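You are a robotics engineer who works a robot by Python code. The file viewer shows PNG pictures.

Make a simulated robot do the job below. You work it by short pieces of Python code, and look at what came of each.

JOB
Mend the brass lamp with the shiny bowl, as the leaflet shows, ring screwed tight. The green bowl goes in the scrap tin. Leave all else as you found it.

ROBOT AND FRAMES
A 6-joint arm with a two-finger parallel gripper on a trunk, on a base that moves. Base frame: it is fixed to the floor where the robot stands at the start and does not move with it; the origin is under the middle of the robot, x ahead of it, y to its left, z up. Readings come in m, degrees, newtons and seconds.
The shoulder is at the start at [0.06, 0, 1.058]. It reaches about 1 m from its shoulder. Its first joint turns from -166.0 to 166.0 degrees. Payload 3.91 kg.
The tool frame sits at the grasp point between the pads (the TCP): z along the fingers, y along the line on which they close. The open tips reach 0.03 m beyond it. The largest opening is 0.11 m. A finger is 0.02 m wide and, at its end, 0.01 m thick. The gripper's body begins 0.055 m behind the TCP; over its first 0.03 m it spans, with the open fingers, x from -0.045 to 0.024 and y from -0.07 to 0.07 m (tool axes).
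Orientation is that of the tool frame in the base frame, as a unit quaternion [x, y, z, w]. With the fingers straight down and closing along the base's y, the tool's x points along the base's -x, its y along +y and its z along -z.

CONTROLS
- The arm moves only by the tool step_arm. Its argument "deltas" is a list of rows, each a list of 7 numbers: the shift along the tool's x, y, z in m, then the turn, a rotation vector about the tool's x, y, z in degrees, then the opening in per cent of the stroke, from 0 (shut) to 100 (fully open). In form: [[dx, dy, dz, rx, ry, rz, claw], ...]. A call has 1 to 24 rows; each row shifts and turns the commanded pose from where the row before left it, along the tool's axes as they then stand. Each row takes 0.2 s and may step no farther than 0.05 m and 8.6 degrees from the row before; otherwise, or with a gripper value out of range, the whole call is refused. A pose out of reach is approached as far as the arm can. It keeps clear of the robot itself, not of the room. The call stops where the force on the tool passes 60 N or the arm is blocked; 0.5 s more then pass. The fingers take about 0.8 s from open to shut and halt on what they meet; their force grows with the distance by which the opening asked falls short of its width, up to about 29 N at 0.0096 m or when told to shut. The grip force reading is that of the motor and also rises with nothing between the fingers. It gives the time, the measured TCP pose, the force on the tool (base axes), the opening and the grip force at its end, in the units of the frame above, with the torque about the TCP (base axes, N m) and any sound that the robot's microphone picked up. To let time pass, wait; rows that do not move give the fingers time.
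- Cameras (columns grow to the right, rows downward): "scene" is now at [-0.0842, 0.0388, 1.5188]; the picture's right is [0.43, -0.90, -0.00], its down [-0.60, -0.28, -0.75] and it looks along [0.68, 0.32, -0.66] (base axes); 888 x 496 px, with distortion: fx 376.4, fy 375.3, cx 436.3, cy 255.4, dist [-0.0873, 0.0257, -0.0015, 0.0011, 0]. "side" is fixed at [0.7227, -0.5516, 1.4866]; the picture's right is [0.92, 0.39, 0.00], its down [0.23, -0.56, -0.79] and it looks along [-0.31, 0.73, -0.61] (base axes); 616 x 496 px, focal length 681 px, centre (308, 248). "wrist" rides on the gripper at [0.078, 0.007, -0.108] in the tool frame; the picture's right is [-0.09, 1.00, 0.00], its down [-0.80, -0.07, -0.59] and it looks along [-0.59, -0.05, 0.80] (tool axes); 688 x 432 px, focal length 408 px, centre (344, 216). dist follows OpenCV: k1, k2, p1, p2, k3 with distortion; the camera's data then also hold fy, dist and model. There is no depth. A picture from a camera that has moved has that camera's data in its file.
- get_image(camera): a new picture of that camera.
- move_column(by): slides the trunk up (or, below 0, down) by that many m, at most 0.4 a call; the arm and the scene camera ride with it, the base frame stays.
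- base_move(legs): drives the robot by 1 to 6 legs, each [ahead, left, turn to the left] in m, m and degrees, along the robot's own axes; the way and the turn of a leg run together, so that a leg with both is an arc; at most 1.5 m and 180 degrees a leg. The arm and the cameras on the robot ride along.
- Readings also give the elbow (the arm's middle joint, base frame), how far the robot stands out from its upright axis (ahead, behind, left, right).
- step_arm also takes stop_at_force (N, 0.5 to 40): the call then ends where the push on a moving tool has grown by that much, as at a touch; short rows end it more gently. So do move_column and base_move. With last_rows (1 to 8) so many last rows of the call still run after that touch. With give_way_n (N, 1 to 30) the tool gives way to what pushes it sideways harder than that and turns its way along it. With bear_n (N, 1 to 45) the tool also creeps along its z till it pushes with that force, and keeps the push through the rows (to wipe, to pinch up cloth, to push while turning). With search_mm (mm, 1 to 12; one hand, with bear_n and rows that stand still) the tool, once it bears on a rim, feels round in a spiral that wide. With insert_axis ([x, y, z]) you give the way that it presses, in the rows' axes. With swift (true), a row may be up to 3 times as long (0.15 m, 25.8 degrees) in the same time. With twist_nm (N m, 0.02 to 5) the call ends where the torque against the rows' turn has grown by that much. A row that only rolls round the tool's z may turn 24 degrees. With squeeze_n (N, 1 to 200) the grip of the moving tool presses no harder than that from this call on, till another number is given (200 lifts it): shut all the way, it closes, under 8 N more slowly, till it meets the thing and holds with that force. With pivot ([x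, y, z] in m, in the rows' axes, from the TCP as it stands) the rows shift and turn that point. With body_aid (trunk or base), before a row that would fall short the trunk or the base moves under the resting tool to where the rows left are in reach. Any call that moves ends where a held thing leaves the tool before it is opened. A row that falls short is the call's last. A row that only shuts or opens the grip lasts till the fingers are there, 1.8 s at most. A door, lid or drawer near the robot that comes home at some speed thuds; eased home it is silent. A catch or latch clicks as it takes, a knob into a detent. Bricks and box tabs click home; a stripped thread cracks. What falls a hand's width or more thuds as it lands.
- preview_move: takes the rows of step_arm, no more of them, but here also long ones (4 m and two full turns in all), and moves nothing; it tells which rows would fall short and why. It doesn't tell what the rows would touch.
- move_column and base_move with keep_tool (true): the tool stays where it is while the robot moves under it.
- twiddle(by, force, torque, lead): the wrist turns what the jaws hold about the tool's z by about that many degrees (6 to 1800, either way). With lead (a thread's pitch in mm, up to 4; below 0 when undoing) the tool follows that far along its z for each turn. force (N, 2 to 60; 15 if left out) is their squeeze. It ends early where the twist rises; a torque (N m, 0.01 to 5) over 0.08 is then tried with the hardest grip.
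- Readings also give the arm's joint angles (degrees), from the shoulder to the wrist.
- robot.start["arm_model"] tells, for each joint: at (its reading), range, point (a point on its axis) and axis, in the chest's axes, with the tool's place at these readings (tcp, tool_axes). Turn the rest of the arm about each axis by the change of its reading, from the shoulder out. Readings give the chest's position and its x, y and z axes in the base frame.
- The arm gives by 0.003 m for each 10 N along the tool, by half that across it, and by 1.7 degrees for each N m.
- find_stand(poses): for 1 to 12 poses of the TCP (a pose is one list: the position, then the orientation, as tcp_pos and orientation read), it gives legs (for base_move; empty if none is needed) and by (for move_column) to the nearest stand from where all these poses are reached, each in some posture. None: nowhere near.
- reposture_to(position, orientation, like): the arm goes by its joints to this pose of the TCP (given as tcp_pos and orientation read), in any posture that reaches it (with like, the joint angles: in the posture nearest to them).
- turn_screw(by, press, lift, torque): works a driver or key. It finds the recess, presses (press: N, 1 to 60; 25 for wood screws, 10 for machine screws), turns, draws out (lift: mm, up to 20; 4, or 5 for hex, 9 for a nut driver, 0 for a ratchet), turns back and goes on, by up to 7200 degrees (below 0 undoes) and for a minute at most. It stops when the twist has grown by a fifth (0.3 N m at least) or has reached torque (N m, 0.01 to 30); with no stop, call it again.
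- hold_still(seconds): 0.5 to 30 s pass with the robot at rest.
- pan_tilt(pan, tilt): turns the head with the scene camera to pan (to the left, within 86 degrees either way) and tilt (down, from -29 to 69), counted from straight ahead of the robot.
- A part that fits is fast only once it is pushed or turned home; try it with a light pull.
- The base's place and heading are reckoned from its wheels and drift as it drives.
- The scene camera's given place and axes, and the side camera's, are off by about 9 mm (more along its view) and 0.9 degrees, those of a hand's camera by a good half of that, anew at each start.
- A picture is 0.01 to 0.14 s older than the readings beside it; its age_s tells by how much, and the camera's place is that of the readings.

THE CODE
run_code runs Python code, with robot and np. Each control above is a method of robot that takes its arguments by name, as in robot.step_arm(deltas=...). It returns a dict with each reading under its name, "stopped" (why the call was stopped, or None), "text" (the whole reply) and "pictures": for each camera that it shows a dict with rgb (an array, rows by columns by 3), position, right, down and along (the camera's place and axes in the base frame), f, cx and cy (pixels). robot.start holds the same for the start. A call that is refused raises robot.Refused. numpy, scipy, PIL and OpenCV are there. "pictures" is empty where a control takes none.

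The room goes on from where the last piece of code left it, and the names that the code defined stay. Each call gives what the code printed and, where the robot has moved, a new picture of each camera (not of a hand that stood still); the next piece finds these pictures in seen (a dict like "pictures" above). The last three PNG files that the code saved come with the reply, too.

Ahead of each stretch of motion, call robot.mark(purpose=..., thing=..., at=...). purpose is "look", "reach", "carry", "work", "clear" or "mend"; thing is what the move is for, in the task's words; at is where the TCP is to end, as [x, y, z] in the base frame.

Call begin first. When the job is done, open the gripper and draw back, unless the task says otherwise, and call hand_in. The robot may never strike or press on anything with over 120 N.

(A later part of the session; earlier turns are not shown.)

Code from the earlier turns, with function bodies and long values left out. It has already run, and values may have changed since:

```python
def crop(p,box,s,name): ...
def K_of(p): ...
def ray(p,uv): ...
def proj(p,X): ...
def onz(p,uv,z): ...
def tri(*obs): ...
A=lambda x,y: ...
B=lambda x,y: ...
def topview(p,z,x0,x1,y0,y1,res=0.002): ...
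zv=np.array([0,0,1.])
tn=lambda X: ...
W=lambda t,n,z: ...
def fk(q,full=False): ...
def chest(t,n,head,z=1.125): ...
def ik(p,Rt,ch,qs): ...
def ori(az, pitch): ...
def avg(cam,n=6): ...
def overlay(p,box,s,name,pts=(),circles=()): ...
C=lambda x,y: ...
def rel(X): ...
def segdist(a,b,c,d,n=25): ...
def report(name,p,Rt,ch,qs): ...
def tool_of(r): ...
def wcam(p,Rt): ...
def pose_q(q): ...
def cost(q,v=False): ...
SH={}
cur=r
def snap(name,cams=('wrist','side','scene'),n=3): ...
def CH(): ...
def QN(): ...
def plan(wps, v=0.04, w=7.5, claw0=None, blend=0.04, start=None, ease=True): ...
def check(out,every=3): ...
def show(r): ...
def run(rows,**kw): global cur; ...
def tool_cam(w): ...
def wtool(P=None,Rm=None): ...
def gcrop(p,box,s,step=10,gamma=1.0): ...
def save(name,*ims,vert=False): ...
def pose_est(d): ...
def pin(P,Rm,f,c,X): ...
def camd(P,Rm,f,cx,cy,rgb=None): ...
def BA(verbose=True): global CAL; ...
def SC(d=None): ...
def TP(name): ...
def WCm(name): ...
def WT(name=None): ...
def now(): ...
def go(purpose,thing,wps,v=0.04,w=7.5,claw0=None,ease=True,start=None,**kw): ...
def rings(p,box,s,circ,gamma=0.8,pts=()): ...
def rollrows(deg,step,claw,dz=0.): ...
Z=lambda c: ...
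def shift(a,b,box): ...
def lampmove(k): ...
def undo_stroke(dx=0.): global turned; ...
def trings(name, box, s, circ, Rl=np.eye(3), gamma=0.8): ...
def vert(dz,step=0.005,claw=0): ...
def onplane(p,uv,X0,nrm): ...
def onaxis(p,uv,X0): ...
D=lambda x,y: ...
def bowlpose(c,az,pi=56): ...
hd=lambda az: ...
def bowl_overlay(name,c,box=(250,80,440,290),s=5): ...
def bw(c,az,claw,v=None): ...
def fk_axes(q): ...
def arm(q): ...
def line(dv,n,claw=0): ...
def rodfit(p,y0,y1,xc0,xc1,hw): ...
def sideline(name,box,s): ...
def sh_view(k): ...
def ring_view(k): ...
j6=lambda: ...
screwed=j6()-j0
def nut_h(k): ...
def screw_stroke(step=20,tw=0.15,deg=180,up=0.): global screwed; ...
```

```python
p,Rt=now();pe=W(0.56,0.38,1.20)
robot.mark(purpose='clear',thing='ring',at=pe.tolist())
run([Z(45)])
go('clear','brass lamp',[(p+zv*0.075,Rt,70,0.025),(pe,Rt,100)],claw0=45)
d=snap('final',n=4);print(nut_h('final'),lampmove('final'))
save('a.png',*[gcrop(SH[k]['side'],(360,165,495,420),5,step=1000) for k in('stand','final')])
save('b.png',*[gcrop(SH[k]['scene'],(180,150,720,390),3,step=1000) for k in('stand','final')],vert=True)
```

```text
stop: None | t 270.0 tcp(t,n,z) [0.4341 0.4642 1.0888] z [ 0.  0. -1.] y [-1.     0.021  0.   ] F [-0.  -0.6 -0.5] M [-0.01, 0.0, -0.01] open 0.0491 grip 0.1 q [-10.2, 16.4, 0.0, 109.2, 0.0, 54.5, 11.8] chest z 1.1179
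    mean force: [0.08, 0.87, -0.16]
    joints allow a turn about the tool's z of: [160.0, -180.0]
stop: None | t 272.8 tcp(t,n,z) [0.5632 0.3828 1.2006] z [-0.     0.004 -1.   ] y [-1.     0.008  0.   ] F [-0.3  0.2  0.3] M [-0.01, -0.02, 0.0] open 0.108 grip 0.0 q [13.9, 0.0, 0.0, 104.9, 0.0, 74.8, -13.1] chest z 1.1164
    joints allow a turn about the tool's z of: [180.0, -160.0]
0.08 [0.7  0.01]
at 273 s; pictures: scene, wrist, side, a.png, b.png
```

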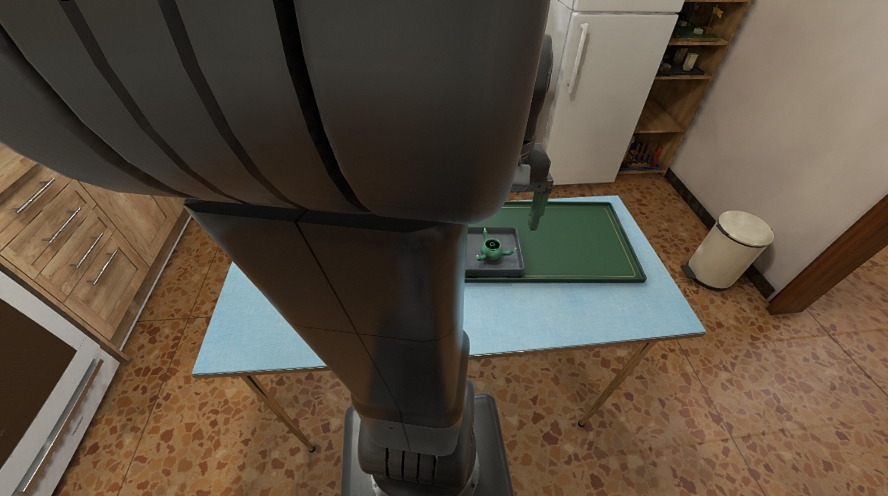

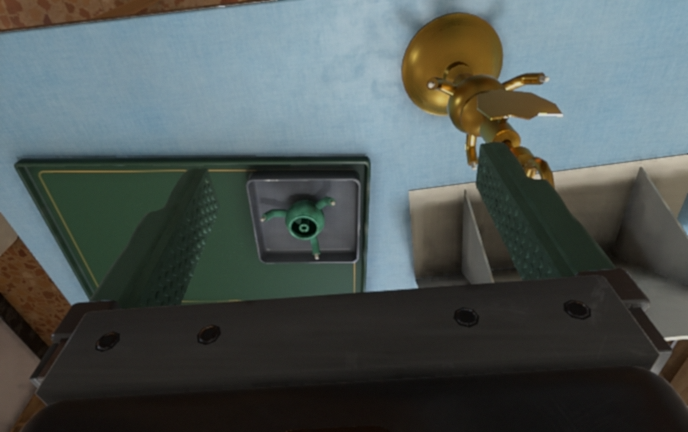

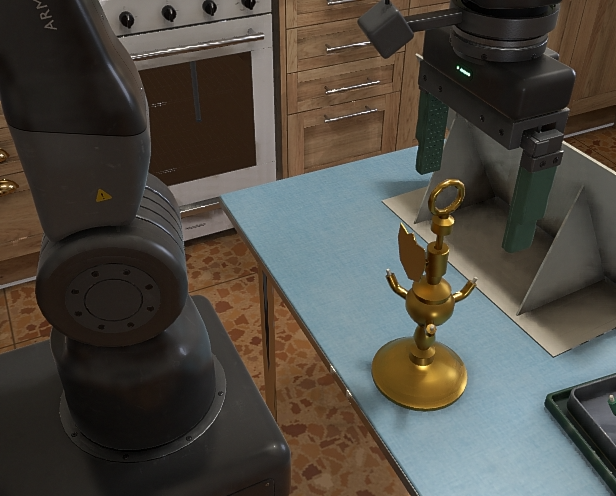

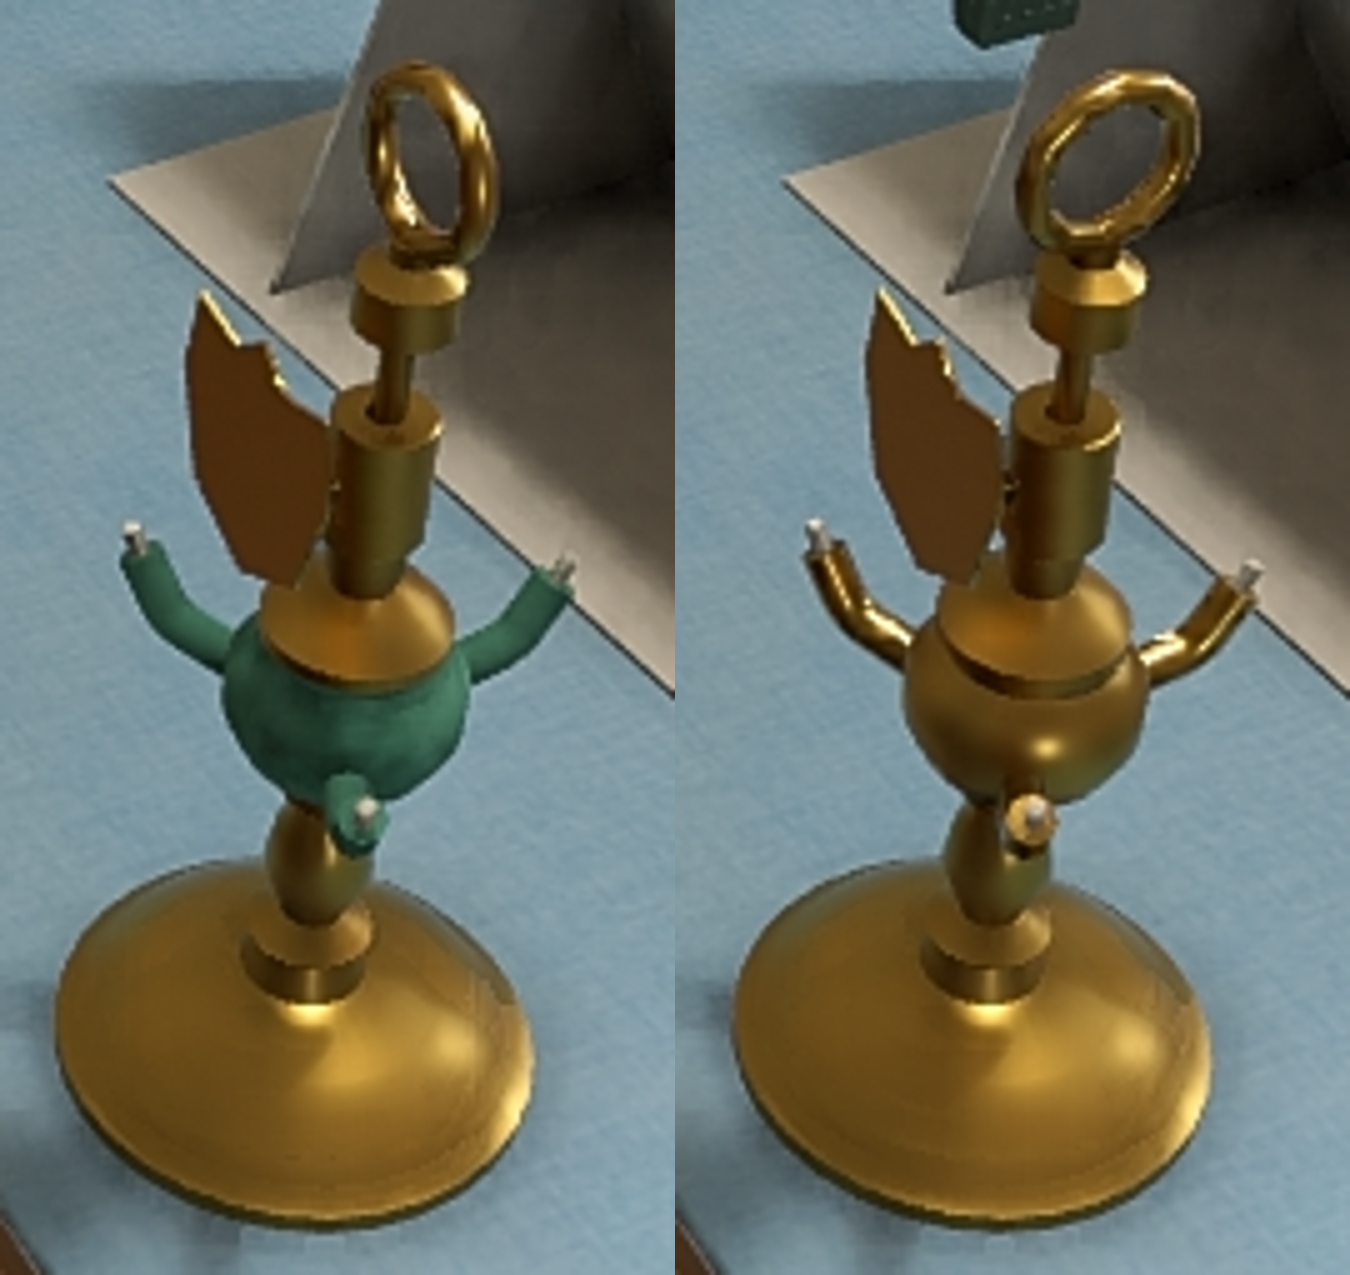

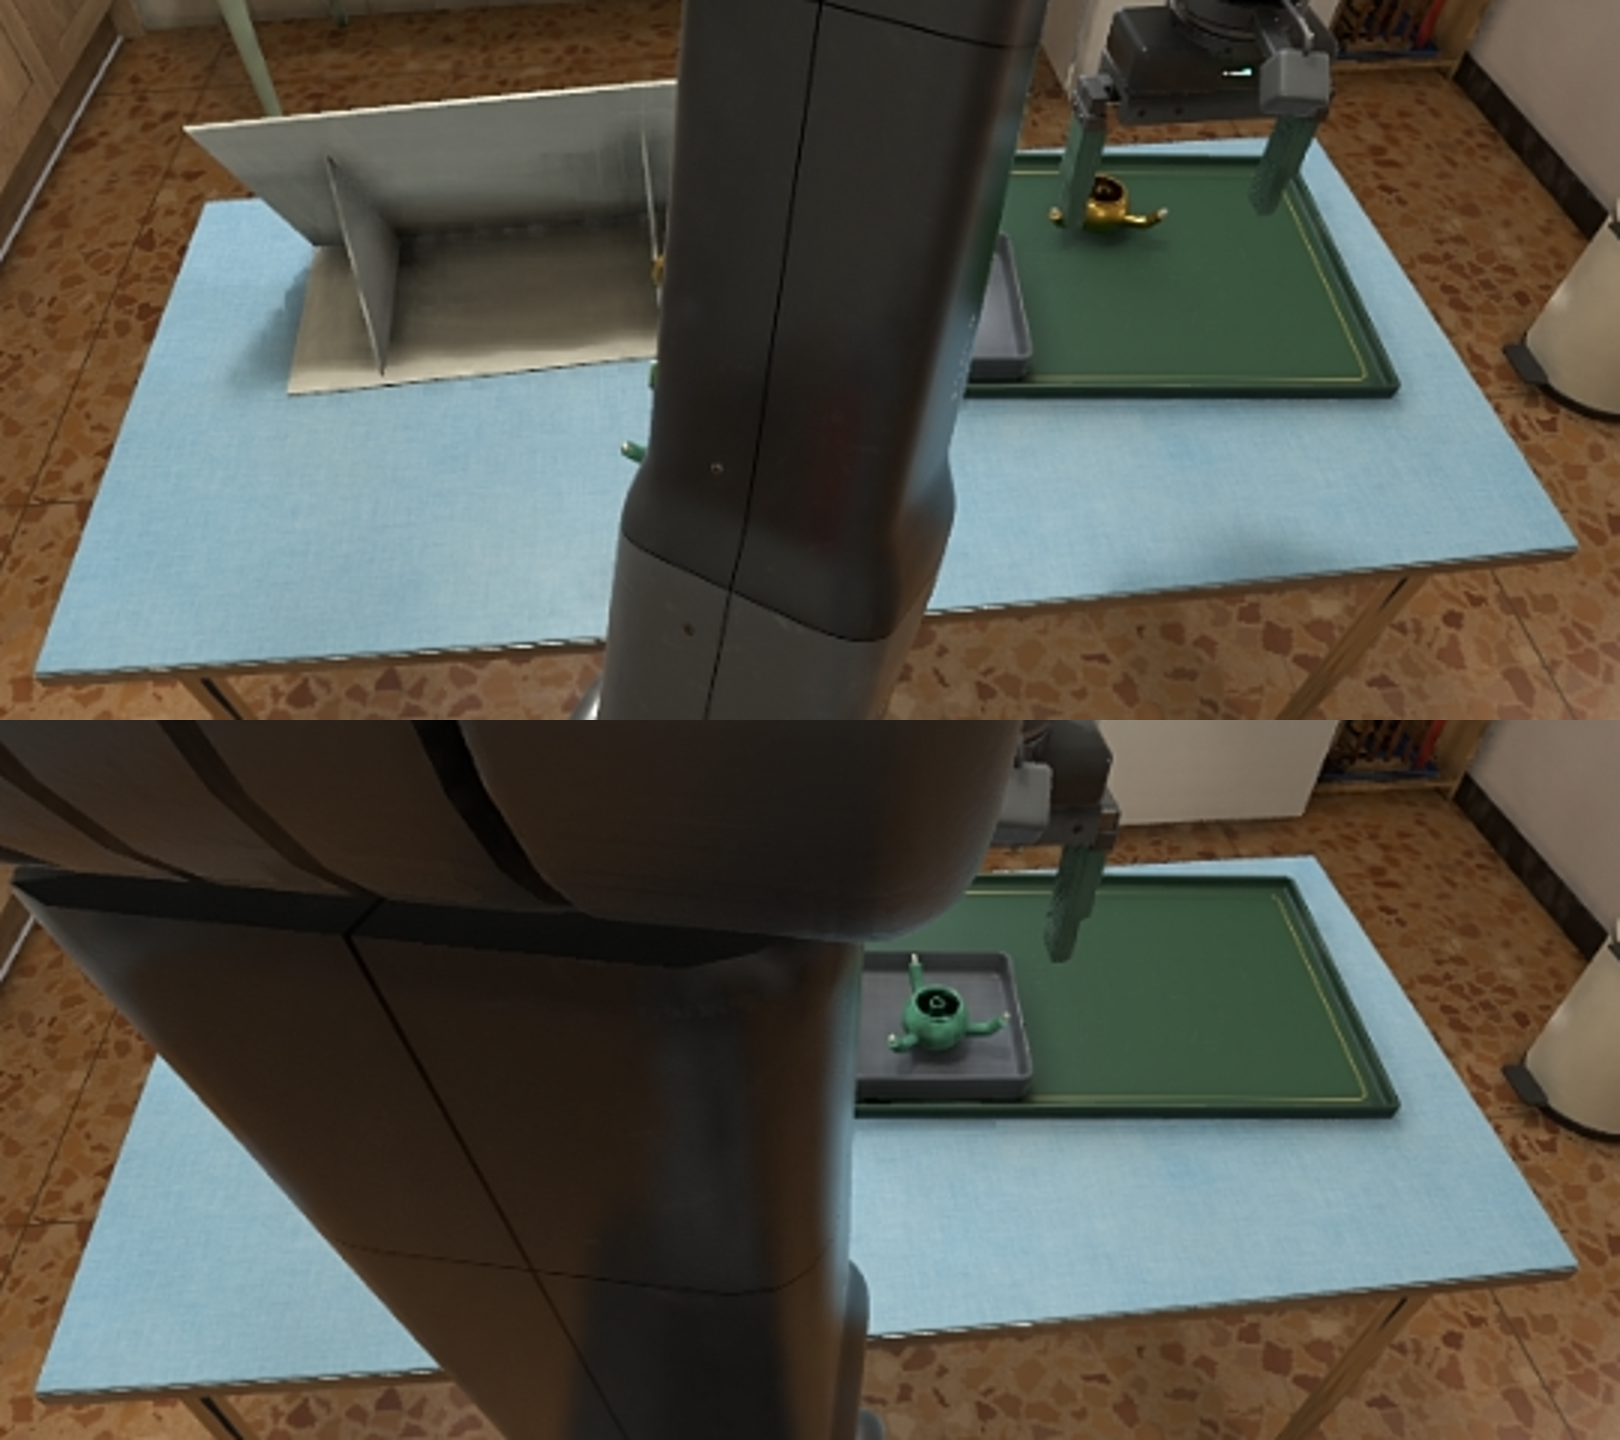

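Request:
hand_in()

```text
Handed in.
```

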